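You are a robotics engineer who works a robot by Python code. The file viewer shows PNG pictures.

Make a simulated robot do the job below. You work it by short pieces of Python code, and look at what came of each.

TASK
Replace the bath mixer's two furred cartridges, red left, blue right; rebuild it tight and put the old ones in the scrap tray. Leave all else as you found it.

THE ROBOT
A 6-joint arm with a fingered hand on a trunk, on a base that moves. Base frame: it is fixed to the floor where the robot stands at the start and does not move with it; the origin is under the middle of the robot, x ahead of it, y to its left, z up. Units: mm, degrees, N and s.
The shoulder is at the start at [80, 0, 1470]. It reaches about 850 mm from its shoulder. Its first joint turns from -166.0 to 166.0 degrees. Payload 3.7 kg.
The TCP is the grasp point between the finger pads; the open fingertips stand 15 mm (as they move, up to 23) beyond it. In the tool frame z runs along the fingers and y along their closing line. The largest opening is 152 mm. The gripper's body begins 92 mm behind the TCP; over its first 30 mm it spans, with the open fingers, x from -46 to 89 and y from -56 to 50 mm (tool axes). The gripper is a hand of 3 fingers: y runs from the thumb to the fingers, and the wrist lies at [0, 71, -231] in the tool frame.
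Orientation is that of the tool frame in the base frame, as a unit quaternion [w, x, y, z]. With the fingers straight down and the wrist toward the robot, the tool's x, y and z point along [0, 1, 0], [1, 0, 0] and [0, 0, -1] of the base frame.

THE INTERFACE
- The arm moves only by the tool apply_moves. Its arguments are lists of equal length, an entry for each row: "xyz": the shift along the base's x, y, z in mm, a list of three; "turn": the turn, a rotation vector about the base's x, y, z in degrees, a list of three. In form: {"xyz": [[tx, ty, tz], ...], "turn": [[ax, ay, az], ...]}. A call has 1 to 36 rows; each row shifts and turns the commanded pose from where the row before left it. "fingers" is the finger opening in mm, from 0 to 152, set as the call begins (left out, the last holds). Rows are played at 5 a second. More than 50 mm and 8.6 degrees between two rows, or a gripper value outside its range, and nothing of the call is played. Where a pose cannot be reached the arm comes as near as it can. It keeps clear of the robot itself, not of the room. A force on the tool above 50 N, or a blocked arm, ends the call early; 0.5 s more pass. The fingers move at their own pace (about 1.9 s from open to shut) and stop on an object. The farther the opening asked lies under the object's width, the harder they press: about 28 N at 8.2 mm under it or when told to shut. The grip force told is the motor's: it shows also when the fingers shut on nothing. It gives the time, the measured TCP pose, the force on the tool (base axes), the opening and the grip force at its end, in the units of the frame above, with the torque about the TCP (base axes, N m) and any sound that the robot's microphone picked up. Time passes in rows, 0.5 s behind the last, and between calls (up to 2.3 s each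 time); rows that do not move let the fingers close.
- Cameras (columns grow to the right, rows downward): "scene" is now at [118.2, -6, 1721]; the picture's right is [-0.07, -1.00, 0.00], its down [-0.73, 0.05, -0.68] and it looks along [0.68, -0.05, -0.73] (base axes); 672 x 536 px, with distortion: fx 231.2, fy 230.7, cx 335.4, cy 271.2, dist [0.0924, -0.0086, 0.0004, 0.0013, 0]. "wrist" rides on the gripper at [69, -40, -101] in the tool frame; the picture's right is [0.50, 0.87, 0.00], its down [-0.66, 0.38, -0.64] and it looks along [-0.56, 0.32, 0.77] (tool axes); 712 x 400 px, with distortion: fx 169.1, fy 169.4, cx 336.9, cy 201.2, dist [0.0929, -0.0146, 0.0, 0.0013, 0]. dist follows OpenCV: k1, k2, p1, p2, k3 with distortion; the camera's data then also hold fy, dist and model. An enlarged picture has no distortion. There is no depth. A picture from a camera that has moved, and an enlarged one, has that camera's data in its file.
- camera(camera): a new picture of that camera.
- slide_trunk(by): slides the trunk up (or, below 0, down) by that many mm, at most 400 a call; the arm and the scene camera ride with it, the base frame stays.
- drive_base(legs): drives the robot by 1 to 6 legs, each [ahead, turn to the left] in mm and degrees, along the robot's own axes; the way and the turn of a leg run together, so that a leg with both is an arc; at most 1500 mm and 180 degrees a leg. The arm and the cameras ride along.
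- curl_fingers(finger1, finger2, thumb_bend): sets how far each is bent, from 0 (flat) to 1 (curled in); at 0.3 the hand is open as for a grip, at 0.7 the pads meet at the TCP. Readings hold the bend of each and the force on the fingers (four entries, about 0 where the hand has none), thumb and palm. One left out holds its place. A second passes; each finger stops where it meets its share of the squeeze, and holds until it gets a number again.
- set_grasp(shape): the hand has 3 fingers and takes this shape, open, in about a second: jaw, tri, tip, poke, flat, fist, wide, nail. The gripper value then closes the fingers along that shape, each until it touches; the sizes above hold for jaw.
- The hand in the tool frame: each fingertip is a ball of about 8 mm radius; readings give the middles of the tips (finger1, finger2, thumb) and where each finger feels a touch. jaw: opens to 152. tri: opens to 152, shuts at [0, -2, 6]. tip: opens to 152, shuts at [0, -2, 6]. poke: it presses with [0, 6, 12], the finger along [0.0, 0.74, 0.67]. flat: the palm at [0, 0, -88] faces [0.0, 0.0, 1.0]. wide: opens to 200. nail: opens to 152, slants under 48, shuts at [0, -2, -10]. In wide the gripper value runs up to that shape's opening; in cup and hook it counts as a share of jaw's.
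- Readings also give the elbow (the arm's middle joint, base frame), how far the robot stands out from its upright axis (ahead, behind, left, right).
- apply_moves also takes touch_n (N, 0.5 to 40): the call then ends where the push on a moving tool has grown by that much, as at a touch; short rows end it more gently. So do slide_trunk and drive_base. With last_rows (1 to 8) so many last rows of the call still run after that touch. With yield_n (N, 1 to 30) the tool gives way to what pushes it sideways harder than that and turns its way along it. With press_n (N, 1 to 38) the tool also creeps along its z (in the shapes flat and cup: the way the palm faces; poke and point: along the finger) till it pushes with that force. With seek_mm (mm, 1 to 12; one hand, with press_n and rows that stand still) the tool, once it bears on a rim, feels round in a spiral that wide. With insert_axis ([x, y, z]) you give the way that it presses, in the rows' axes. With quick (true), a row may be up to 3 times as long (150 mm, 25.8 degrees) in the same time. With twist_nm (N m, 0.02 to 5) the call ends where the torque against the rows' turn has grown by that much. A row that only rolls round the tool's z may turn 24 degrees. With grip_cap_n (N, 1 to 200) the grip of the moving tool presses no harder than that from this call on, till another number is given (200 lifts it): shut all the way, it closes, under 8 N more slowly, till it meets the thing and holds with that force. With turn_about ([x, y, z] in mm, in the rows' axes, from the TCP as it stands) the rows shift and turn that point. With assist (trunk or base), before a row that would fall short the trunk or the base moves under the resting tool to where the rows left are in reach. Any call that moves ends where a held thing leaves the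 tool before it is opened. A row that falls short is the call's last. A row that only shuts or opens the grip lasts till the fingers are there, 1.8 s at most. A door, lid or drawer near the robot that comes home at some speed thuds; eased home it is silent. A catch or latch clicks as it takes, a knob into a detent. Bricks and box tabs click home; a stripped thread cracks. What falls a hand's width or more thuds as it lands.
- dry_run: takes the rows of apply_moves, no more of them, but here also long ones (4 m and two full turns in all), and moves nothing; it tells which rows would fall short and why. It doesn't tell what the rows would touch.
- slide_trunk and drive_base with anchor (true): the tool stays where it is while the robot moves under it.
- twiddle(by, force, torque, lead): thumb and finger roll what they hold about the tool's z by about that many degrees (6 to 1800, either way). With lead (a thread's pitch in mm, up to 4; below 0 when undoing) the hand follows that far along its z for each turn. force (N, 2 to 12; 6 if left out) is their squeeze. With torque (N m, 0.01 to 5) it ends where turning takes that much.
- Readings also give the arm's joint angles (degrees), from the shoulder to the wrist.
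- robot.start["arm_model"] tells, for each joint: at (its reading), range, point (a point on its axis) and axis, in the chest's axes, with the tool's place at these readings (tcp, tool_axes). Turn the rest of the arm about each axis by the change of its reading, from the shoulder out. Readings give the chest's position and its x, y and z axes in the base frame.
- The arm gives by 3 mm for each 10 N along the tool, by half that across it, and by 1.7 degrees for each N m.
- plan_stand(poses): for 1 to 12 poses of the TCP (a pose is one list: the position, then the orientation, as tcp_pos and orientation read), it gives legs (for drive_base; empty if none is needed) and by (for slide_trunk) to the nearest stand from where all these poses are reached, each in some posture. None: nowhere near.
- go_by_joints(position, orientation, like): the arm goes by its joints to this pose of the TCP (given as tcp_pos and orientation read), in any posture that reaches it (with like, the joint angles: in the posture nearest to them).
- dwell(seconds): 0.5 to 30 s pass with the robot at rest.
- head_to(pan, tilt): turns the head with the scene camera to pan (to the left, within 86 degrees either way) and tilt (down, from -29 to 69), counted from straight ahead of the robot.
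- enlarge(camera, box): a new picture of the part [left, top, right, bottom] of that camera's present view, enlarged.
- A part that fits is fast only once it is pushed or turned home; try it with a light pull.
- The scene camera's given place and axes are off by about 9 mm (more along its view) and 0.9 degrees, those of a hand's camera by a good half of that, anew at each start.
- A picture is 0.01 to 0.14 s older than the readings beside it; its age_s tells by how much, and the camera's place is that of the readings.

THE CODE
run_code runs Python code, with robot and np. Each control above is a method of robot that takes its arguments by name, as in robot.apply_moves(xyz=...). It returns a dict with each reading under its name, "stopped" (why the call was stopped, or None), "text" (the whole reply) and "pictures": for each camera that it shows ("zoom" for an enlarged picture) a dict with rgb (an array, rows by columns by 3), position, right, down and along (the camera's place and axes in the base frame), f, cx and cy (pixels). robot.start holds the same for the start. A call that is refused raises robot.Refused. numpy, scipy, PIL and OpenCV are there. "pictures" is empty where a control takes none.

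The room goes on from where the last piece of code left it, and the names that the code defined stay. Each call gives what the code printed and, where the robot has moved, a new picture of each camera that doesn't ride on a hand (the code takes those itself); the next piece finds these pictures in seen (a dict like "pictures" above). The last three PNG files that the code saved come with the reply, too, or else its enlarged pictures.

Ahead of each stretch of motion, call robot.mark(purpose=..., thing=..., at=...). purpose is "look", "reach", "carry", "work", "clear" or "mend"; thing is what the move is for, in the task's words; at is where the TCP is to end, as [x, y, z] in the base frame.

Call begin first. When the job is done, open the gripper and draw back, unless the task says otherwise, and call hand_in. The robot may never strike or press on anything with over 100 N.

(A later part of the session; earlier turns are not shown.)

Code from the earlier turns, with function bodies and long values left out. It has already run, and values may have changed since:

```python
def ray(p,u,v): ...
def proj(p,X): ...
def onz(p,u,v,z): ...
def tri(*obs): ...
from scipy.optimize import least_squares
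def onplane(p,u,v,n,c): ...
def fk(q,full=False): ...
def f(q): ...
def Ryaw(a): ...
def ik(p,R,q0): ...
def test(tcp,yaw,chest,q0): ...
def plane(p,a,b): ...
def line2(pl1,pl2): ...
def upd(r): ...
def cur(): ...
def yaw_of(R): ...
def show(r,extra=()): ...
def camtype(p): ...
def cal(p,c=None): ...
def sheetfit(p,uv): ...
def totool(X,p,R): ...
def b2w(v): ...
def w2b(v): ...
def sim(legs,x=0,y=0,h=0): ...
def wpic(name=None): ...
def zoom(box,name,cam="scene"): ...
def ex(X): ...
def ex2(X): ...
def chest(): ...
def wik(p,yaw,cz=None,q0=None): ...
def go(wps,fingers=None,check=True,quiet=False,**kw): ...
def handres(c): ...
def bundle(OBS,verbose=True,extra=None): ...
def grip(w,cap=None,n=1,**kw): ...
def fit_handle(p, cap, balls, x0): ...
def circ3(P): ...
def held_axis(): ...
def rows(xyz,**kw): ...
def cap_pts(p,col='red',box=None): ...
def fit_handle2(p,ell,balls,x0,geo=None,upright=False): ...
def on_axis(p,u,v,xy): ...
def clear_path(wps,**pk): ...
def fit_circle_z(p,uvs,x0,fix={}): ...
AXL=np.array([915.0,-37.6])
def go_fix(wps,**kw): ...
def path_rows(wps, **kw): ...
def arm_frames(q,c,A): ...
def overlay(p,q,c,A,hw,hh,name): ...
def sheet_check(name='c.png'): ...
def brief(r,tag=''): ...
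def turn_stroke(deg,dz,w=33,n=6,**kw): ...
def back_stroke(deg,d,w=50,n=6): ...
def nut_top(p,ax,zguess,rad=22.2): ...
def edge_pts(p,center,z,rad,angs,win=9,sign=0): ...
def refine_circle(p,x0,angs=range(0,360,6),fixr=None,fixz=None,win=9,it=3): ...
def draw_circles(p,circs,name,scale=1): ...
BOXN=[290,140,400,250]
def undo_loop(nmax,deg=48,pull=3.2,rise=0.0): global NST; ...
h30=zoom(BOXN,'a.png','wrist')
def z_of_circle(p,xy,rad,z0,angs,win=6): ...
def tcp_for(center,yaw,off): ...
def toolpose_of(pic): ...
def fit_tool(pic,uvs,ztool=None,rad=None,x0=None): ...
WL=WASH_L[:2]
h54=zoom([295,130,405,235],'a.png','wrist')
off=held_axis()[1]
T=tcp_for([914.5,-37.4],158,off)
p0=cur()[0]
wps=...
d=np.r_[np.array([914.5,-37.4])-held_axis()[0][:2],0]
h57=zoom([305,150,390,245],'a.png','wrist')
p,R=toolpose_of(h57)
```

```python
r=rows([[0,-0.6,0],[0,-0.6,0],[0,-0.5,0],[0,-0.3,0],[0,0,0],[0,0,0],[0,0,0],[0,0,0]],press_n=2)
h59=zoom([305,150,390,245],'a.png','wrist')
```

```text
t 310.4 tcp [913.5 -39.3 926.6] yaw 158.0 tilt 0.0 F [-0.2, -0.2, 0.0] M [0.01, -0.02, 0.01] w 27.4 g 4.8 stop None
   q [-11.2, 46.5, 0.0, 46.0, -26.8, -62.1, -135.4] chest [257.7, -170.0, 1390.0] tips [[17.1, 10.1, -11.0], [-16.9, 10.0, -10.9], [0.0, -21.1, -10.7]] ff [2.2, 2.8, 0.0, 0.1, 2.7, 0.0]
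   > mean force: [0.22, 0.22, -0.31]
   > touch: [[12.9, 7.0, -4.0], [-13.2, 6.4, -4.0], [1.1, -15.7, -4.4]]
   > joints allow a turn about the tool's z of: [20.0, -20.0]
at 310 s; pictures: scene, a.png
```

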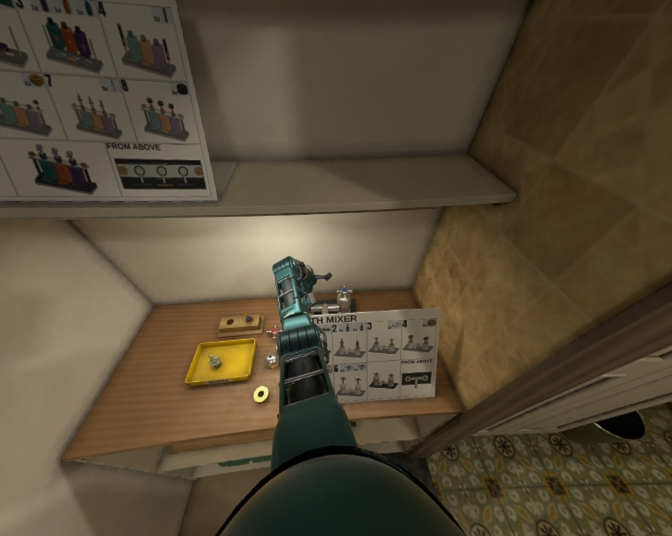

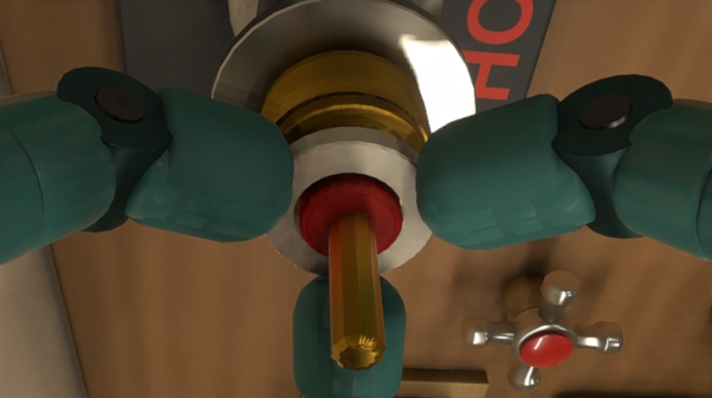

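```python
r=rows([[0.2,0.4,-2.5]]*2+[[0,0,-2.5]]*3,touch_n=2.5)
h60=zoom([305,150,390,245],'a.png','wrist')
```

```text
t 312.0 tcp [913.5 -38.4 920.1] yaw 158.0 tilt 0.0 F [-0.2, -0.6, 0.8] M [0.01, -0.01, 0.04] w 27.5 g 4.4 stop stopped in row 5: the force on the tool changed by as much as was asked; the commanded pose now lies on the row's line, as far along as the tool got
   q [-11.2, 46.9, 0.0, 43.7, -27.3, -60.3, -134.4] chest [257.6, -170.0, 1390.0] tips [[17.4, 10.1, -11.5], [-16.9, 10.0, -10.9], [0.4, -22.4, -10.6]] ff [2.4, 2.9, 0.0, 0.0, 3.1, 0.0]
   > touch: [[12.8, 6.2, -3.9], [-13.5, 5.0, -4.0], [1.1, -16.5, -4.3]]
   > joints allow a turn about the tool's z of: [20.0, -20.0]
   > stopped in row 5: the force on the tool changed by as much as was asked; the commanded pose now lies on the row's line, as far along as the tool got
at 312 s; pictures: scene, a.png
```

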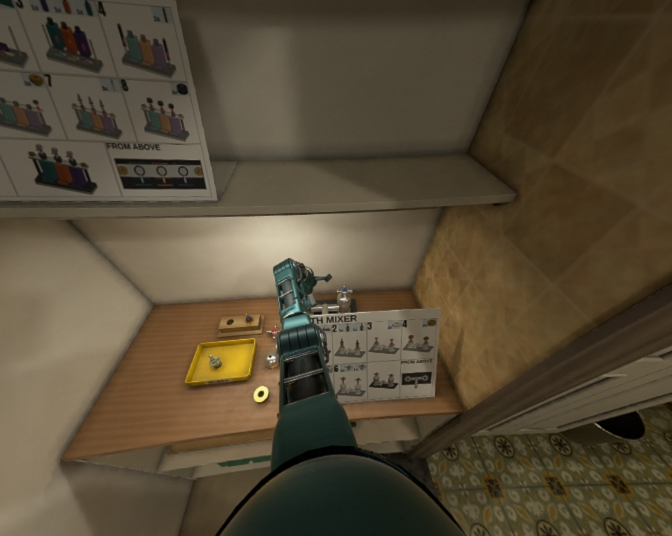

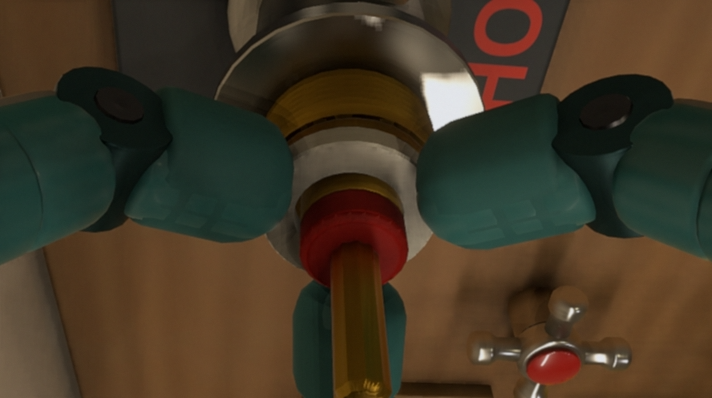

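```python
robot.mark(purpose="clear",thing="left washer",at=[*AXL,975])
r=rows([[0,0,0],[0,0,5],[0.5,0.4,12]],fingers=42)
h61=zoom([295,130,405,235],'a.png','wrist')
print(refine_circle(h61,[*AXL,922,15.8],fixr=15.8,win=6))
NL=np.array([610.9,71.1])
robot.mark(purpose="reach",thing="left nut",at=[*NL,847.5])
p0=cur()[0]
wps=[([p0[0],p0[1],970],158),([*b2w([850,-35,0])[:2],982],170),([*b2w([700,12,0])[:2],950],190)]
r=go(wps)
r=show(robot.set_grasp(shape='tip'))
r=go([([*NL,900],195),([*NL,868],195)],fingers=60,step=22)
h62=zoom([290,120,410,235],'b.png','wrist')
x,q=refine_circle(h62,[*NL,847,22],fixr=22,win=12); print(x,q,held_axis())
```

```text
t 313.8 tcp [914.6 -36.6 937.7] yaw 158.0 tilt 0.1 F [-0.5, 0.2, -0.1] M [-0.03, -0.01, 0.0] w 40.8 g 0.1 stop None
   q [-11.3, 46.5, 0.0, 48.1, -26.4, -63.9, -136.3] chest [257.6, -170.0, 1390.0] tips [[25.5, 14.9, -10.3], [-24.7, 14.0, -10.0], [0.0, -29.4, -9.3]] ff [0.1, 0.1, 0.0, 0.1, 0.0, 0.0]
   > joints allow a turn about the tool's z of: [20.0, -20.0]
(array([915.1, -37.5, 922.2,  15.8]), 0.73)
t 316.2 tcp [695.9  81.3 946.4] yaw -170.0 tilt 0.4 F [0.0, -1.2, 0.9] M [0.0, 0.01, 0.0] w 40.8 g 0.1 stop None
   q [-33.7, 16.3, 0.0, 104.9, -18.4, -85.4, -155.7] chest [257.8, -170.0, 1390.0] tips [[25.5, 14.9, -10.3], [-24.7, 14.0, -10.0], [0.0, -29.4, -9.3]] ff [0.0, 0.0, 0.0, 0.1, 0.0, 0.1]
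   > joints allow a turn about the tool's z of: [60.0, -10.0]
t 317.1 tcp [696.   80.9 946.7] yaw -170.0 tilt 0.4 F [-0.7, 0.8, 0.0] M [0.02, 0.0, 0.05] w 143.6 g 0.1 stop None
   q [-33.6, 16.4, 0.0, 104.9, -18.4, -85.5, -155.7] chest [257.7, -170.0, 1390.0] tips [[69.8, 41.3, 7.0], [-71.2, 41.4, 7.0], [0.3, -82.6, 6.1]] ff [0.0, 0.0, 0.0, 0.0, 0.1, 0.0]
t 319.3 tcp [610.   70.4 869.3] yaw -165.3 tilt 0.3 F [0.0, 0.1, 0.6] M [-0.01, 0.05, -0.02] w 61.0 g 0.0 stop None
   q [-41.0, 0.8, 0.0, 108.0, -20.2, -74.5, -148.9] chest [257.6, -170.1, 1390.0] tips [[31.6, 18.6, 5.9], [-32.0, 19.3, 6.3], [-0.7, -41.2, 6.2]] ff [0.0, 0.0, 0.0, 0.0, 0.0, 0.0]
   > joints allow a turn about the tool's z of: [70.0, -20.0]
[610.4  71.1 845.7  22. ] 0.9 (array([612.5,  71.5, 863.2]), array([-0.4, -2.7]), np.float64(38.48279619680813))
at 319 s; pictures: scene, a.png, b.png
```

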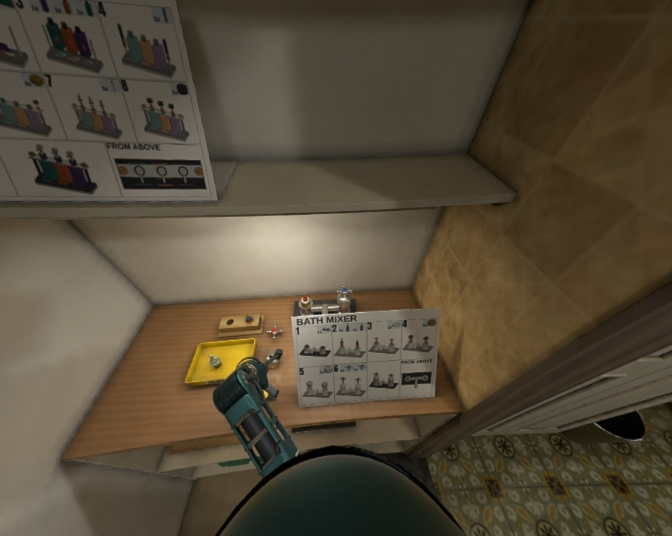

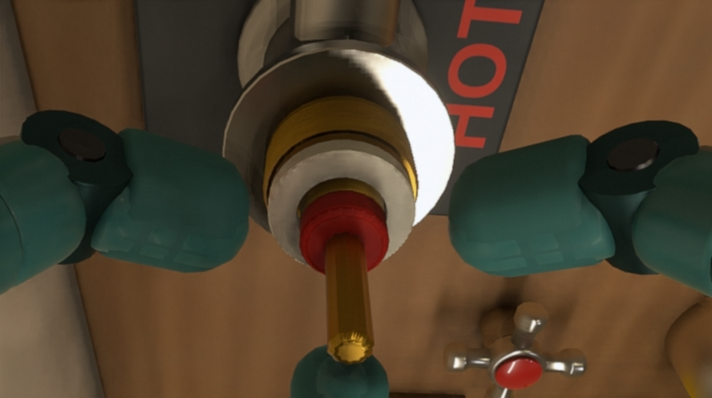

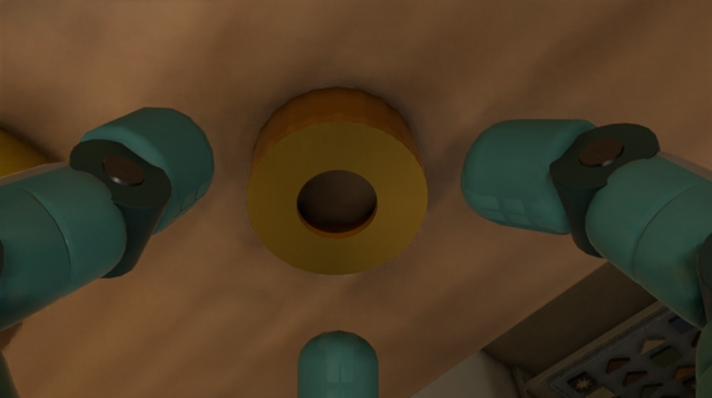

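```python
NL=np.array([610.6,71.1])
r=go([([*NL,856],195),([*NL,847.5],195)],step=12)
r=grip(34,cap=28,n=2)
h63=zoom(BOXN,None,'wrist')
robot.mark(purpose="carry",thing="left nut (onto the collar)",at=[*AXL,935])
p0=cur()[0]; off=held_axis()[1]; T=tcp_for(AXL,184,off); print(off,T)
wps=[([p0[0],p0[1],885],195),([*b2w([720,10,0])[:2],965],192),([*b2w([850,-35,0])[:2],1000],186),([*T,995],184),([*T,984],184)]
clear_path(wps)
r=go(wps,step=36)
d=np.r_[AXL-held_axis()[0][:2],0]
r=rows([d*0.3+[0,0,-5],d*0.2+[0,0,-9],[0,0,-10],[0,0,-8],[0,0,-4]])
h64=zoom([300,125,400,245],'a.png','wrist'); print(held_axis())
```

```text
t 320.6 tcp [612.   71.4 848.3] yaw -164.9 tilt 0.3 F [0.0, 0.6, -0.3] M [0.0, -0.05, -0.01] w 59.7 g 0.0 stop None
   q [-40.9, 0.3, 0.0, 103.8, -20.7, -69.5, -147.8] chest [257.8, -170.0, 1390.0] tips [[33.0, 18.7, 5.9], [-32.7, 18.8, 6.5], [-0.8, -37.8, 6.0]] ff [0.1, 0.0, 0.0, 0.0, 0.0, 0.0]
   > joints allow a turn about the tool's z of: [80.0, -20.0]
t 321.9 tcp [611.9  71.3 848. ] yaw -164.9 tilt 0.1 F [0.9, 0.6, -1.7] M [0.0, -0.02, 0.0] w 40.8 g 23.9 stop None
   q [-40.9, 0.3, 0.0, 103.8, -20.7, -69.5, -147.7] chest [257.8, -169.9, 1390.0] tips [[24.1, 14.0, 4.4], [-22.6, 12.8, 5.7], [-0.3, -25.5, 4.4]] ff [19.0, 18.6, 0.1, 0.1, 20.4, 0.0]
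   > mean force: [0.28, -0.2, -0.24]
   > touch: [[19.2, 12.1, 4.6], [-17.9, 10.1, 4.8], [0.8, -20.4, 4.9]]
   > joints allow a turn about the tool's z of: [80.0, -20.0]
[1.1 0.9] [915.9 -36.5]
max ik err 0.0 min clearance 81.0 86.0 q end [  -8.2   44.     0.    63.7   -6.5  -68.2 -170.3]
t 325.2 tcp [913.4 -36.  983.8] yaw -175.7 tilt 0.3 F [0.1, 0.2, -1.0] M [-0.01, -0.01, 0.0] w 40.8 g 23.7 stop None
   q [-8.4, 43.8, 0.0, 63.8, -6.6, -68.1, -170.5] chest [257.7, -169.5, 1390.0] tips [[24.1, 14.0, 4.4], [-21.0, 12.5, 4.6], [-0.3, -25.5, 4.4]] ff [19.4, 19.9, 0.0, 0.1, 21.1, 0.0]
   > touch: [[19.0, 12.1, 4.4], [-18.4, 11.0, 4.4], [-0.1, -21.8, 4.7]]
   > joints allow a turn about the tool's z of: [70.0, 0.0]
t 326.7 tcp [917.3 -34.7 948.9] yaw -175.7 tilt 0.3 F [0.2, 1.4, -1.1] M [-0.01, 0.06, -0.01] w 40.8 g 23.8 stop None
   q [-8.5, 43.5, 0.0, 56.8, -7.2, -60.9, -169.4] chest [257.9, -169.9, 1390.0] tips [[24.1, 14.0, 4.4], [-21.0, 12.5, 4.6], [-0.3, -25.5, 4.4]] ff [19.6, 19.8, 0.0, 0.0, 21.1, 0.0]
   > touch: [[18.8, 12.7, 4.9], [-17.8, 10.1, 4.8], [-0.2, -21.4, 5.2]]
   > joints allow a turn about the tool's z of: [50.0, 0.0]
(array([917.1, -36.7, 944.4]), array([2. , 0.4]), np.float64(25.979056231632608))
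at 327 s; pictures: scene, a.png
```

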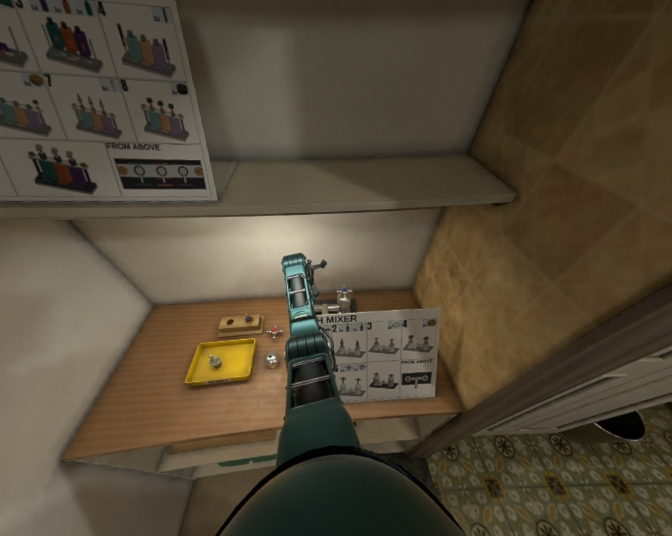

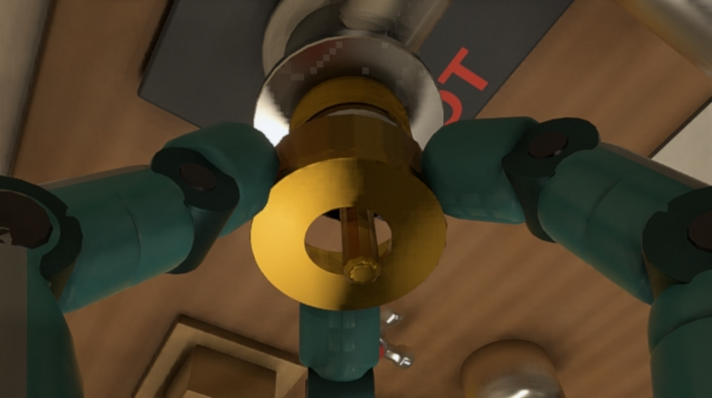

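```python
xn,q=refine_circle(h64,[917,-36.5,948,22],fixr=22,win=12); print('nut',xn,q)
xf,q=refine_circle(h64,[*AXL,899.5,27.5],fixr=27.5,fixz=899.5,win=9,angs=range(190,400,4)); print('body',xf,q)
print('stem tip',onz(cal(h64),362,271,959.5))
def fit_tilt(p,x,rad,angs=range(0,360,6)):
    c=cal(p); E=edge_pts(p,x[:2],x[2],rad,angs,5)
    def f(q):
        n=np.array([np.sin(np.radians(q[3])),np.sin(np.radians(q[4])),1]); n/=np.linalg.norm(n)
        return [np.linalg.norm(onplane(c,u,v,n,n@q[:3])-q[:3])-rad for u,v in E]
    s=least_squares(f,np.r_[x[:3],0,0],loss='cauchy',f_scale=0.15); return s.x
print('tilt now',fit_tilt(h64,xn,22)); x0,_=refine_circle(h30,[915,-37,932.5,22],fixr=22); print('tilt on thread',fit_tilt(h30,x0,22))
draw_circles(h64,[xn,xf],'a.png',2)
```

```text
nut [915.  -34.3 949.6  22. ] 0.87
body [914.1 -37.1 899.5  27.5] 0.76
stem tip [912.7 -35.8 959.5]
tilt now [915.  -34.4 949.7   0.    0.2]
tilt on thread [914.5 -36.9 932.4  -0.1  -0.2]
at 327 s; pictures: a.png
```

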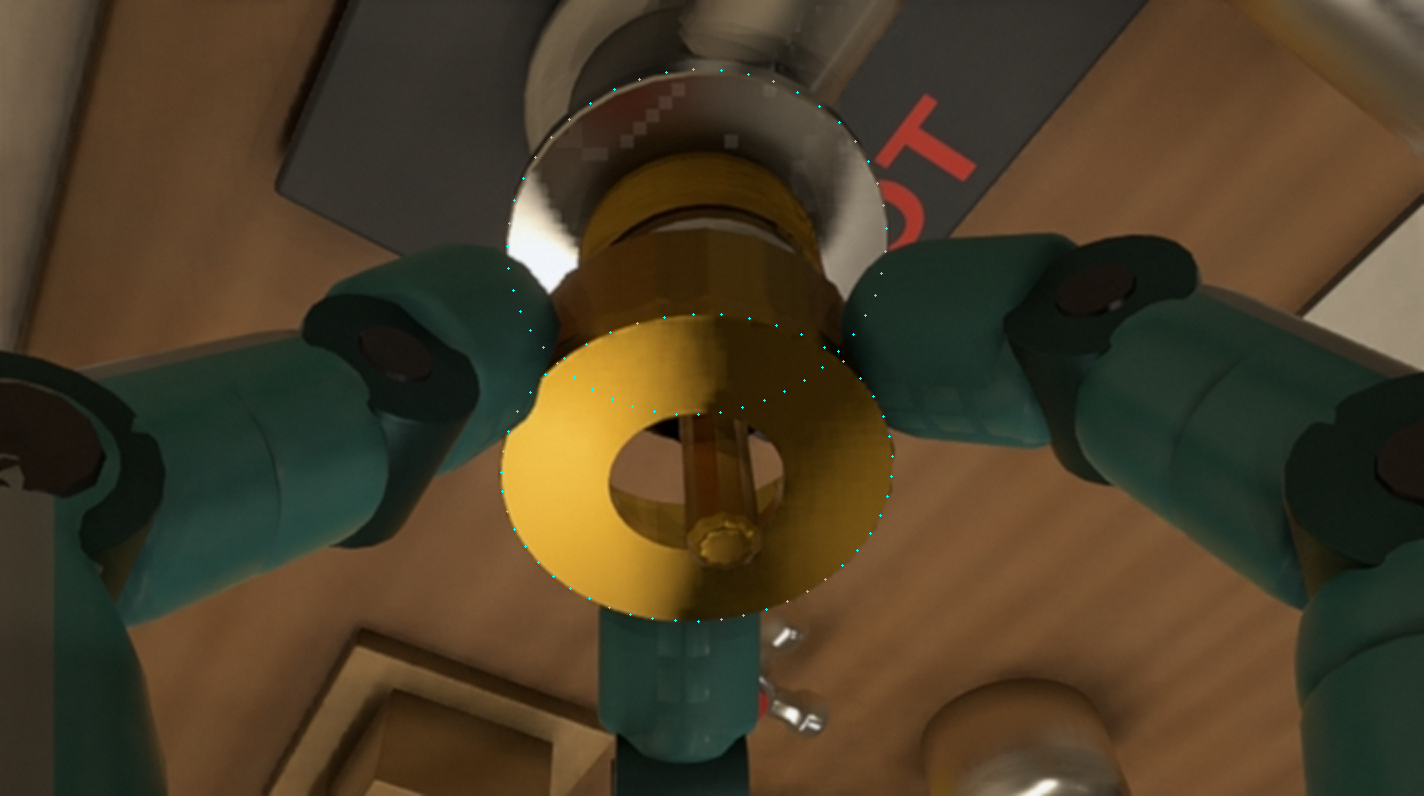

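```python
robot.mark(purpose="work",thing="left nut (screw it on tight)",at=[*AXL,925])
r=rows([[-0.9,-0.9,-2],[-0.7,-0.7,-2.5]]+[[0,0,-2.5]]*7,touch_n=3.5)
h65=zoom(BOXN,'a.png','wrist'); print(refine_circle(h65,[*AXL,cur()[0][2]+0.7,22],fixr=22,win=12),held_axis())
```

```text
t 328.9 tcp [915.5 -37.4 934.2] yaw -175.7 tilt 0.3 F [0.5, -0.2, 0.4] M [0.01, -0.03, -0.01] w 41.0 g 24.7 stop stopped in row 8: the force on the tool changed by as much as was asked; the commanded pose now lies on the row's line, as far along as the tool got
   q [-8.2, 43.0, 0.0, 54.6, -7.1, -58.1, -169.3] chest [257.7, -170.0, 1390.0] tips [[24.1, 14.0, 4.4], [-21.0, 12.5, 4.6], [-0.3, -25.5, 4.4]] ff [20.3, 21.1, 0.1, 0.0, 22.4, 0.0]
   > touch: [[18.7, 12.1, 4.7], [-18.6, 10.2, 4.9], [0.0, -21.2, 5.0]]
   > joints allow a turn about the tool's z of: [50.0, 0.0]
   > stopped in row 8: the force on the tool changed by as much as was asked; the commanded pose now lies on the row's line, as far along as the tool got
(array([915.2, -37.7, 934.9,  22. ]), 0.89) (array([915.3, -39.4, 929.7]), array([2. , 0.4]), np.float64(25.979056231632608))
at 329 s; pictures: scene, a.png
```

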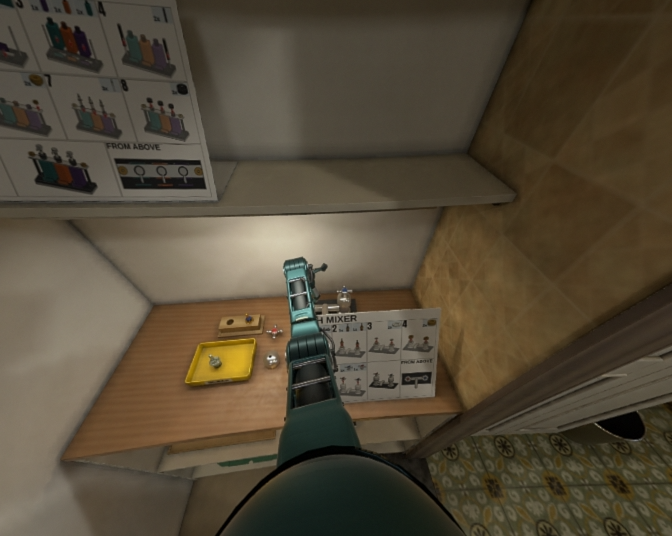

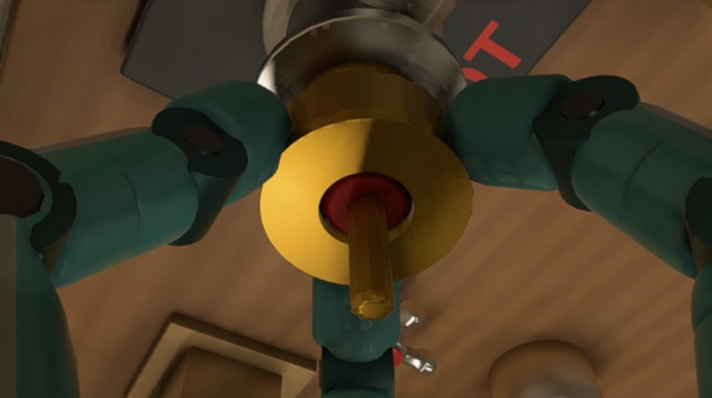

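```python
def recentre(ax,z):
    p=cur()[0]; d=np.r_[ax-p[:2],z-p[2]]
    return np.where(np.abs(d)>1.2,0.6*d,0*d)
turn_stroke(-48,-2.0,twist_nm=0.6); NS=1
for i in range(2):
    back_stroke(48,[0,0,1.0]); turn_stroke(-48,-1.8,twist_nm=0.6); NS+=1
r=rows([[0,0,2],[0,0,2],[0,0,1.5],[0,0,0],[0,0,0]])
h66=zoom(BOXN,'a.png','wrist'); print(refine_circle(h66,[*AXL,933,22],fixr=22,win=12),held_axis())
```

```text
turn t 331.0 [916.1 -37.6 932.6] yaw 136.1 F [3.0, -0.9, 2.9] Mz 0.07 w 41.8 g 27.7 ax [915.3 -38.5 927.9] c [ 1.2 -0.1]
back t 334.3 [915.1 -37.6 934. ] yaw 184.1 F [-0.1, -0.3, 0.5] Mz 0.0 w 48.8 g 0.1 ax [914.3 -37.5 927.5] c [-0.2  0.8]
turn t 336.6 [915.4 -37.9 930.5] yaw 135.8 F [2.2, -0.3, 0.6] Mz 0.06 w 39.9 g 23.4 ax [915.4 -38.  925.1] c [ 0.1 -0. ]
back t 339.2 [915.6 -38.  932.4] yaw 184.1 F [0.5, 0.8, 0.0] Mz 0.01 w 50.3 g 0.1 ax [915.4 -39.  926.5] c [1.  0.3]
turn t 341.7 [914.8 -37.3 930.1] yaw 135.9 F [2.0, -0.1, 0.5] Mz 0.03 w 40.3 g 26.1 ax [915.  -37.7 925.1] c [ 0.2 -0.4]
t 342.8 tcp [914.7 -37.3 930.6] yaw 135.9 tilt 0.2 F [4.8, -0.7, -6.6] M [0.02, -0.05, 0.05] w 40.3 g 25.2 stop None
   q [-13.2, 53.7, 0.0, 32.3, -37.6, -69.4, -109.1] chest [259.2, -170.0, 1390.6] tips [[23.5, 13.1, 4.9], [-23.1, 13.1, 5.0], [0.1, -27.3, 5.1]] ff [21.6, 22.2, 0.0, 0.0, 23.3, 0.1]
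   > mean force: [4.6, -0.06, -6.45]
   > touch: [[18.2, 10.4, 4.9], [-17.7, 10.4, 4.5], [0.8, -22.2, 4.3]]
   > joints allow a turn about the tool's z of: [0.0, -50.0]
(array([915.5, -36. , 933.2,  22. ]), 0.88) (array([914.8, -37.7, 925.6]), array([ 0.2, -0.4]), np.float64(26.918997624257752))
at 343 s; pictures: scene, a.png
```

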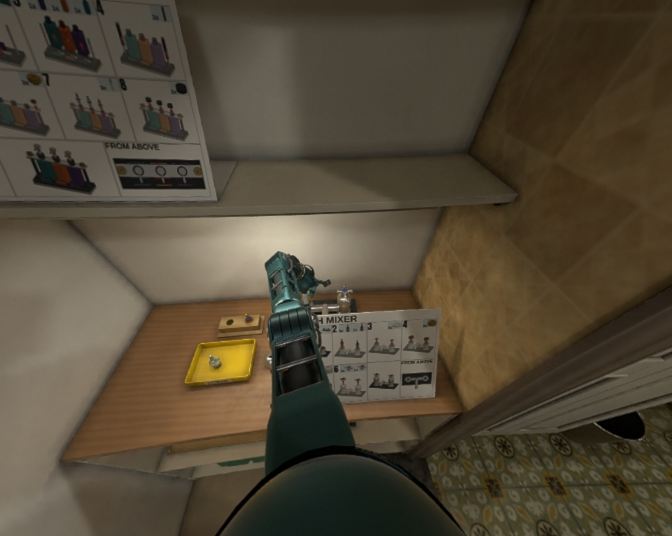

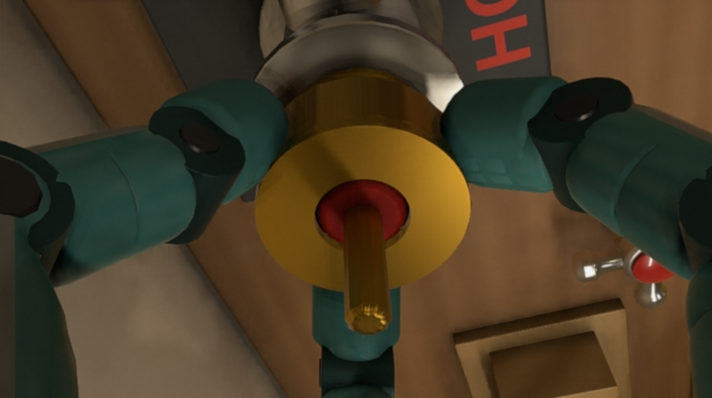

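```python
def do_up(nmax,ax,ztop0,k0,deg=48,first_dz=0,tw=0.35):
    global NS
    for i in range(nmax):
        zt=ztop0-0.267*(NS-k0)-3.0
        p=cur()[0]; d=np.r_[ax-p[:2],zt-p[2]]
        d=np.where(np.abs(d)>1.0,0.5*d,0*d)
        if i==0: d[2]+=first_dz
        back_stroke(deg,d)
        r=turn_stroke(-deg,-0.5,twist_nm=tw); NS+=1
        if r['stopped'] or 'heard' in r['text']: break
    return r
r=do_up(12,AXL,933.2,3,first_dz=-4.5); print(NS)
h67=zoom(BOXN,'a.png','wrist'); print(refine_circle(h67,[*AXL,930,22],fixr=22,win=12))
```

```text
back t 345.8 [915.9 -37.5 930.9] yaw 183.8 F [-0.4, 1.0, -0.4] Mz 0.01 w 50.3 g 0.0 ax [915.5 -37.3 924.8] c [-0.2  0.4]
turn t 347.9 [915.4 -37.6 930.1] yaw 135.9 F [2.4, 0.2, -0.3] Mz 0.06 w 40.5 g 26.6 ax [915.4 -38.  925.2] c [ 0.3 -0.3]
back t 350.8 [915.2 -37.3 930.1] yaw 183.9 F [-0.1, -0.2, 0.4] Mz 0.01 w 50.1 g 0.1 ax [915.7 -37.2 924. ] c [-0.1 -0.5]
turn t 353.2 [914.9 -36.2 929. ] yaw 136.2 F [2.2, -0.6, -0.1] Mz 0.04 w 40.6 g 26.4 ax [915.8 -36.8 924.1] c [-0.2 -1.1]
back t 355.7 [914.4 -38.8 930. ] yaw 184.3 F [0.3, 0.6, 0.5] Mz 0.01 w 49.7 g 0.1 ax [914.9 -38.8 924.3] c [-0.  -0.5]
turn t 358.2 [914.7 -36.4 928.7] yaw 135.9 F [1.0, 1.0, 0.8] Mz 0.05 w 40.1 g 24.1 ax [915.1 -36.8 923.5] c [ 0.  -0.5]
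back t 360.7 [915.9 -38.9 929.8] yaw 184.3 F [-0.3, 0.3, 0.7] Mz 0.02 w 47.9 g 0.0 ax [916.4 -39.  923.4] c [ 0.1 -0.5]
turn t 363.0 [914.8 -38.7 927.7] yaw 136.2 F [3.4, 1.0, -0.5] Mz 0.04 w 39.5 g 20.9 ax [915.1 -37.9 922.1] c [-0.8  0.3]
back t 365.7 [915.8 -37.7 929. ] yaw 184.1 F [-0.5, 0.6, 0.0] Mz -0.02 w 50.4 g 0.1 ax [915.5 -37.7 923. ] c [-0.1  0.3]
turn t 368.6 [914.9 -38.3 927.1] yaw 136.3 F [0.8, 1.9, -0.5] Mz 0.0 w 40.8 g 25.9 ax [914.9 -39.  921.9] c [ 0.5 -0.5]
back t 371.6 [912.9 -39.1 929. ] yaw 184.0 F [-0.7, 0.8, -0.5] Mz 0.0 w 48.7 g 0.1 ax [913.2 -39.1 922.6] c [-0.  -0.4]
turn t 374.1 [914.6 -38.2 928.4] yaw 136.2 F [-0.2, 2.2, -0.1] Mz 0.0 w 41.6 g 27.8 ax [915.8 -39.4 923.2] c [ 0.1 -1.7]
back t 376.8 [915.2 -37.5 929.2] yaw 184.1 F [0.5, -0.3, -0.2] Mz 0.0 w 50.9 g 0.1 ax [916.  -38.  923.7] c [ 0.6 -0.7]
turn t 379.2 [914.9 -37.7 928.1] yaw 136.1 F [2.6, 1.2, -0.5] Mz 0.05 w 39.5 g 21.4 ax [915.2 -38.  922.9] c [-0.  -0.4]
back t 381.9 [914.3 -39.1 927.1] yaw 184.3 F [-0.5, 0.2, 0.9] Mz 0.0 w 50.8 g 0.1 ax [915.1 -40.2 921.2] c [ 1.1 -0.7]
turn t 384.2 [914.8 -37.6 927. ] yaw 135.8 F [-2.1, 0.3, 0.4] Mz 0.02 w 41.7 g 27.7 ax [916.  -38.3 921.8] c [-0.3 -1.4]
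back t 386.6 [914.7 -37.2 926.9] yaw 183.8 F [0.7, -0.7, 1.0] Mz 0.01 w 50.9 g 0.1 ax [914.9 -35.6 921.1] c [-1.7 -0.3]
turn t 389.2 [914.8 -38.1 926.4] yaw 135.9 F [3.5, 0.5, -0.6] Mz 0.03 w 41.1 g 27.5 ax [915.6 -38.2 921.4] c [-0.5 -0.7]
back t 391.8 [915.  -37.4 928.5] yaw 184.3 F [-0.6, -1.1, -0.7] Mz -0.01 w 48.8 g 0.1 ax [916.  -36.6 922.6] c [-0.7 -1.1]
turn t 394.0 [914.6 -38.8 926.8] yaw 136.1 F [2.3, -0.4, -0.3] Mz 0.03 w 40.6 g 25.1 ax [915.3 -39.2 921.4] c [-0.2 -0.8]
back t 396.4 [914.4 -37.8 927.2] yaw 184.3 F [0.5, 0.2, 0.0] Mz -0.05 w 48.7 g 0.0 ax [914.9 -37.7 920.8] c [-0.1 -0.5]
turn t 398.8 [913.8 -37.8 926.3] yaw 135.9 F [1.7, 0.3, -0.4] Mz 0.02 w 40.7 g 25.1 ax [914.3 -38.3 921.5] c [ 0.  -0.7]
back t 401.2 [915.6 -37.5 927.3] yaw 184.1 F [-0.2, -0.1, -0.1] Mz -0.03 w 50.6 g 0.1 ax [915.4 -37.1 921.6] c [-0.5  0.2]
turn t 403.6 [914.  -38.5 926.4] yaw 136.3 F [1.9, -1.0, -0.1] Mz 0.03 w 39.9 g 23.4 ax [913.4 -38.  921.4] c [0.  0.8]
15
(array([915.7, -35.8, 929.2,  22. ]), 0.89)
at 404 s; pictures: scene, a.png
```

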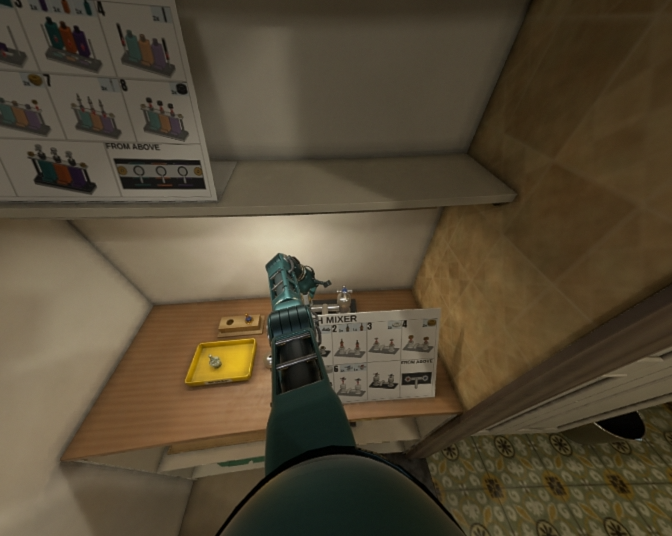

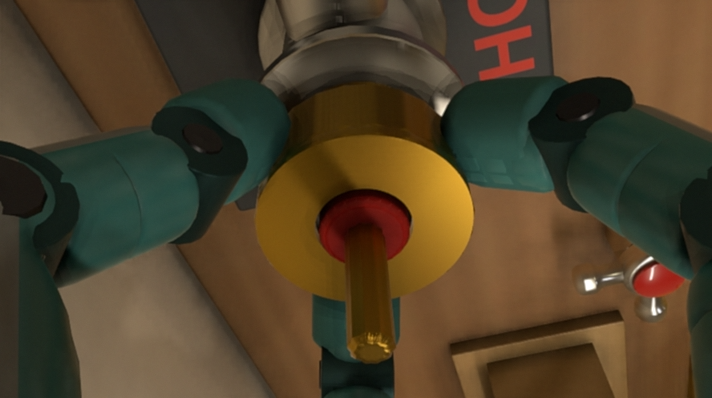

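```python
import io,contextlib
buf=io.StringIO()
with contextlib.redirect_stdout(buf): r=do_up(13,AXL,933.2,3)
print('\n'.join(l for l in buf.getvalue().splitlines() if l.startswith('turn'))); print(NS)
h68=zoom(BOXN,'a.png','wrist'); print(refine_circle(h68,[*AXL,926,22],fixr=22,win=12))
```

```text
turn t 408.4 [916.3 -37.7 925.2] yaw 135.9 F [0.3, -0.4, 0.0] Mz 0.01 w 38.5 g 13.0 ax [917.  -37.2 919.2] c [-0.8 -0.2]
turn t 413.6 [915.8 -37.  924.2] yaw 135.8 F [2.1, 0.1, -0.2] Mz 0.02 w 39.3 g 21.3 ax [915.5 -37.6 918.3] c [ 0.6 -0.2]
turn t 418.5 [916.1 -38.5 924.2] yaw 136.2 F [1.8, -2.4, -0.4] Mz 0.03 w 40.5 g 25.7 ax [916.2 -38.5 919.2] c [-0.1 -0.1]
turn t 423.4 [914.7 -36.7 926. ] yaw 135.8 F [2.4, -0.8, 0.1] Mz 0.03 w 41.1 g 28.2 ax [914.5 -37.7 920.5] c [ 0.8 -0.6]
turn t 428.8 [914.1 -36.8 926. ] yaw 136.1 F [1.1, 2.5, 0.5] Mz 0.04 w 41.4 g 28.0 ax [914.5 -38.3 920.6] c [ 0.8 -1.3]
turn t 434.1 [915.4 -36.8 924.7] yaw 136.2 F [4.0, 0.3, 0.5] Mz 0.06 w 41.7 g 28.3 ax [915.4 -37.4 919.7] c [ 0.5 -0.4]
turn t 439.4 [914.6 -37.3 924.5] yaw 136.3 F [2.3, 1.1, 0.2] Mz 0.09 w 41.7 g 27.4 ax [915.4 -38.2 919.3] c [ 0.1 -1.2]
turn t 444.2 [913.4 -37.3 923.8] yaw 136.2 F [0.8, 2.0, -0.5] Mz 0.07 w 43.1 g 27.7 ax [915.4 -39.4 918.7] c [ 0.1 -2.9]
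turn t 448.4 [914.5 -33.6 922.2] yaw 136.2 F [-0.8, 3.9, 0.4] Mz 0.05 w 43.2 g 28.1 ax [915.6 -36.9 917.2] c [ 1.6 -3.1]
turn t 453.1 [913.8 -39.3 923.9] yaw 136.1 F [-1.3, 0.8, -0.7] Mz 0.04 w 41.1 g 28.1 ax [915.7 -38.5 919.2] c [-1.9 -0.9]
turn t 458.8 [915.6 -37.4 924.2] yaw 136.2 F [0.7, 0.2, 0.2] Mz 0.02 w 39.7 g 18.6 ax [915.7 -37.4 918.7] c [-0.  -0.1]
turn t 463.3 [915.1 -38.1 922.9] yaw 136.4 F [-0.4, 0.4, 0.0] Mz 0.05 w 39.7 g 18.7 ax [915.3 -37.3 918.1] c [-0.7  0.4]
turn t 468.1 [915.1 -38.6 922. ] yaw 136.2 F [-0.4, 0.8, 0.6] Mz -0.01 w 40.6 g 25.5 ax [915.5 -38.5 917.2] c [-0.4 -0.3]
28
(array([914.3, -37.1, 925.9,  22. ]), 0.86)
at 468 s; pictures: scene, a.png
```

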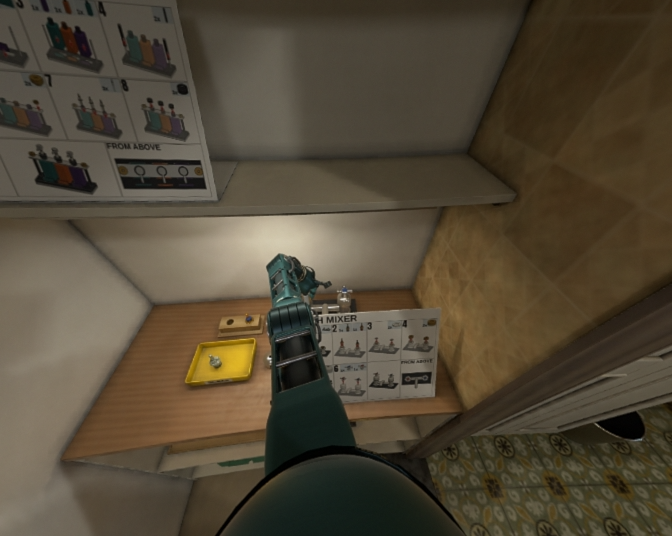

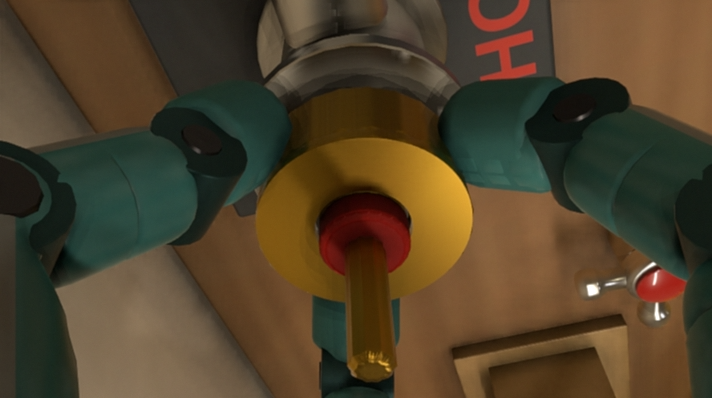

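```python
def do_slow(nmax,ax,zt,deg=48,tw=0.4):
    global NS
    for i in range(nmax):
        p=cur()[0]; d=np.r_[ax-p[:2],zt-p[2]]; d=np.where(np.abs(d)>1.0,0.5*d,0*d)
        back_stroke(deg,d)
        r=turn_stroke(-deg,-0.3,n=14,twist_nm=tw); NS+=1
        if r['stopped'] or 'heard' in r['text'] or r['moment'][2]>0.2: break
    return r
r=do_slow(5,AXL,922.5); print(NS); print(r['text'])
h69=zoom(BOXN,'a.png','wrist'); print(refine_circle(h69,[*AXL,926,22],fixr=22,win=12))
```

```text
back t 470.8 [915.3 -39.2 923.2] yaw 184.1 F [-0.1, -0.4, 0.8] Mz 0.0 w 49.4 g 0.1 ax [915.1 -39.7 917.2] c [0.5 0.2]
turn t 474.9 [914.9 -38.3 921.4] yaw 136.3 F [-1.1, -2.8, 0.3] Mz 0.06 w 40.0 g 22.9 ax [915.4 -37.5 916.4] c [-0.9  0.2]
back t 478.4 [914.2 -38.6 923.4] yaw 184.0 F [-0.4, -0.6, 0.5] Mz 0.0 w 50.1 g 0.0 ax [913.9 -37.4 917.8] c [-1.2  0.2]
turn t 482.4 [915.1 -38.6 922.1] yaw 136.1 F [1.8, 3.1, -1.1] Mz 0.02 w 40.2 g 25.4 ax [915.2 -38.5 916.8] c [-0.1 -0. ]
back t 484.9 [915.2 -39.3 923.8] yaw 184.1 F [-1.2, -0.9, 0.4] Mz 0.0 w 51.4 g 0.0 ax [915.6 -39.6 918. ] c [ 0.3 -0.4]
turn t 490.0 [914.7 -38.  922.5] yaw 136.3 F [-2.0, 0.2, 0.0] Mz 0.08 w 42.0 g 28.1 ax [914.6 -38.2 917.1] c [ 0.2 -0.1]
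back t 493.0 [915.7 -39.3 924.2] yaw 184.0 F [0.3, -0.4, 0.7] Mz 0.0 w 50.0 g 0.0 ax [915.8 -39.3 917.8] c [-0.  -0.1]
turn t 497.9 [914.6 -38.9 921.9] yaw 145.4 F [0.6, -0.2, -0.1] Mz 0.18 w 39.8 g 23.0 ax [915.2 -37.1 916.8] c [-1.8  0.5] stopped in row 14: the torque grew by the amount asked; the commanded pose is now the measured one
32
t: 497.9
tcp_pos: [914.6, -38.9, 921.9]
orientation: [0.0, -0.465, 0.885, -0.001]
wrist_force: [0.6, -0.2, -0.1]
moment: [0.02, 0.02, 0.18]
gripper_width: 39.8
grip_force: 23.0
shape: tip
bend: [0.61, 0.6, 0.6]
finger forces: [19.7, 20.3, 0.0, 0.1, 20.9, 0.0]
fingertips: [[21.6, 13.6, 5.1], [-24.6, 14.7, 5.2], [0.2, -26.3, 5.0]]
touch: [[17.7, 9.8, 4.3], [-19.6, 10.9, 4.9], [-0.1, -20.9, 4.7]]
joint angles: [-12.3, 50.7, 0.0, 36.4, -34.3, -64.3, -119.1]
elbow: [609.7, -75.9, 1198.8]
joints allow a turn about the tool's z of: [10.0, -40.0]
trunk travel left (down, up): [-751.0, 89.0]
robot x, y, heading: [254.5, -171.4, 5.1]
stands out: [729.0, 268.0, 304.0, 304.0]
chest position: [255.4, -169.7, 1389.7]
chest axes: [[0.9959, 0.0904, 0.0002], [-0.0904, 0.9959, 0.0], [-0.0002, 0.0, 1.0]]
head pan, tilt: [-3.9, 46.9]
stopped in row 14: the torque grew by the amount asked; the commanded pose is now the measured one
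(array([916. , -36.3, 925.6,  22. ]), 0.93)
at 498 s; pictures: scene, a.png
```

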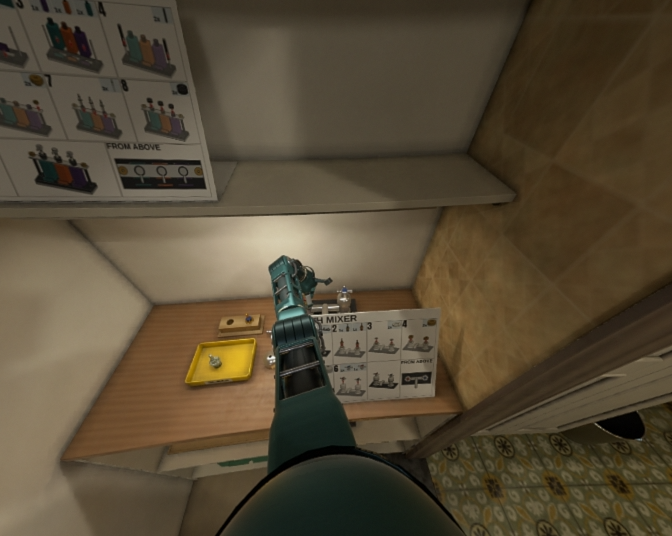

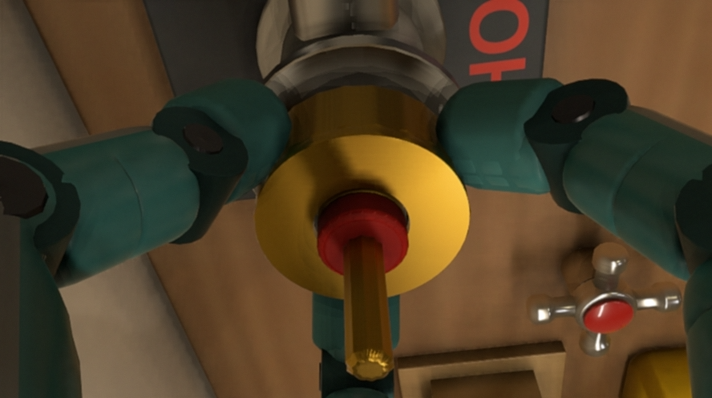

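```python
for i in range(4):
    r=brief(robot.apply_moves(xyz=[[0,0,0]]*2,turn=[[0,0,-1.0]]*2),'snug')
    if r['moment'][2]>0.7 or 'heard' in r['text']: break
h70=zoom(BOXN,'a.png','wrist')
```

```text
snug t 498.7 [914.6 -38.8 921.9] yaw 143.5 F [-0.7, -0.4, 0.0] Mz 0.44 w 39.8 g 23.2 ax [915.3 -37.1 916.8] c [-1.8  0.5]
snug t 499.6 [914.6 -38.8 921.9] yaw 141.8 F [-1.2, -0.4, 1.2] Mz 0.49 w 39.8 g 22.8 ax [915.4 -37.1 916.8] c [-1.8  0.5]
snug t 500.5 [914.8 -38.8 921.8] yaw 139.7 F [-2.2, -1.2, 0.7] Mz 0.51 w 39.8 g 22.4 ax [915.6 -37.1 916.7] c [-1.8  0.5]
snug t 501.4 [914.9 -38.7 921.8] yaw 138.1 F [-2.4, -0.9, 0.5] Mz 0.58 w 39.4 g 22.7 ax [915.5 -38.  916.7] c [-1.  0.]
at 501 s; pictures: scene, a.png
```

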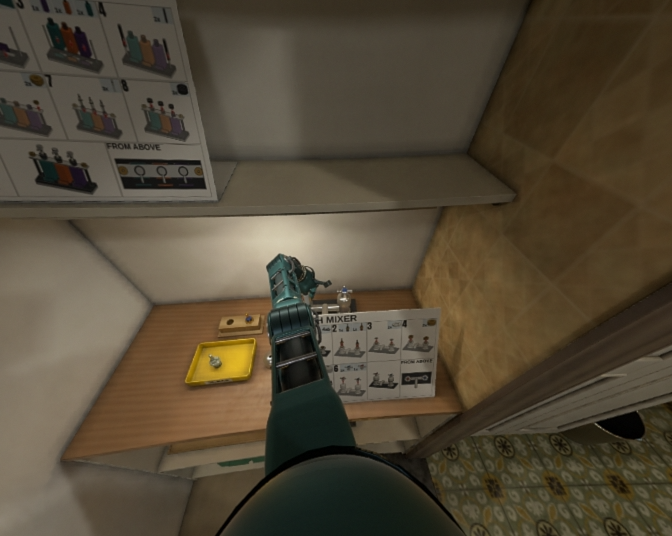

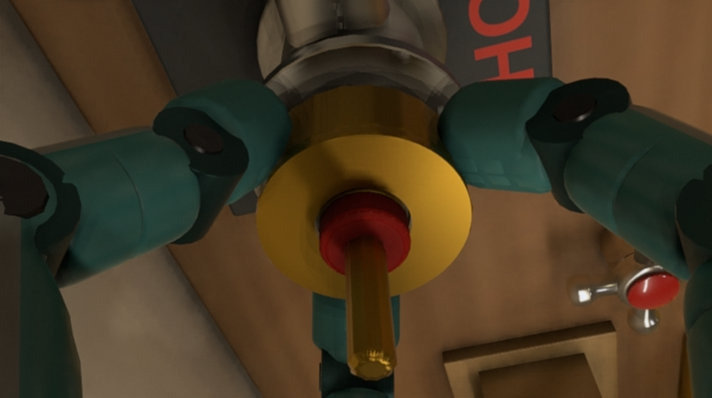

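```python
robot.mark(purpose="clear",thing="left nut",at=[*AXL,985])
r=rows([[0,0,0],[0,0,4],[0,0,12]],fingers=58,turn=[[0,0,0],[0,0,2],[0,0,5]])
h71=zoom(BOXN,'a.png','wrist'); print(refine_circle(h71,[*AXL,925.5,22],fixr=22,win=12))
SL=np.array([717.8,63.8])
robot.mark(purpose="reach",thing="left shroud",at=[*SL,848])
p0=cur()[0]
wps=[([p0[0],p0[1],982],158),([*b2w([850,-35,0])[:2],992],172),([*b2w([740,-5,0])[:2],945],185),([*SL,888],185)]
clear_path(wps)
r=go(wps,fingers=70)
h72=zoom([280,110,420,235],'b.png','wrist')
print(refine_circle(h72,[*SL,858,27.1],fixr=27.1,win=12,angs=range(-20,170,4)), onz(cal(h72),356,199,868))
```

```text
t 504.0 tcp [915.4 -39.5 938. ] yaw 144.0 tilt 0.2 F [0.5, -0.2, -0.4] M [-0.02, -0.01, -0.01] w 59.6 g 0.1 stop None
   q [-12.5, 50.6, 0.0, 40.2, -33.9, -68.2, -119.9] chest [256.6, -170.3, 1391.3] tips [[32.1, 17.9, 5.5], [-32.9, 19.4, 6.3], [-0.3, -37.1, 6.0]] ff [0.0, 0.1, 0.0, 0.1, 0.0, 0.0]
   > joints allow a turn about the tool's z of: [10.0, -40.0]
(array([914.3, -37.1, 924.8,  22. ]), 0.8)
max ik err 0.0 min clearance 74.0 85.0 q end [ -30.2   14.9    0.    93.2  -19.8  -73.2 -149.9]
t 506.8 tcp [718.   65.5 887.4] yaw -175.2 tilt 0.1 F [0.0, 0.1, 1.0] M [0.01, 0.01, -0.01] w 71.1 g 0.0 stop None
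   q [-30.4, 15.0, 0.0, 93.2, -20.2, -73.4, -149.5] chest [256.5, -170.6, 1391.3] tips [[36.8, 21.3, 5.6], [-36.8, 21.5, 6.3], [0.0, -42.4, 5.5]] ff [0.1, 0.0, 0.0, 0.0, 0.1, 0.1]
   > joints allow a turn about the tool's z of: [80.0, -20.0]
(array([717.1,  63.6, 853. ,  27.1]), 0.62) [721.5  53.6 868. ]
at 507 s; pictures: scene, a.png, b.png
```

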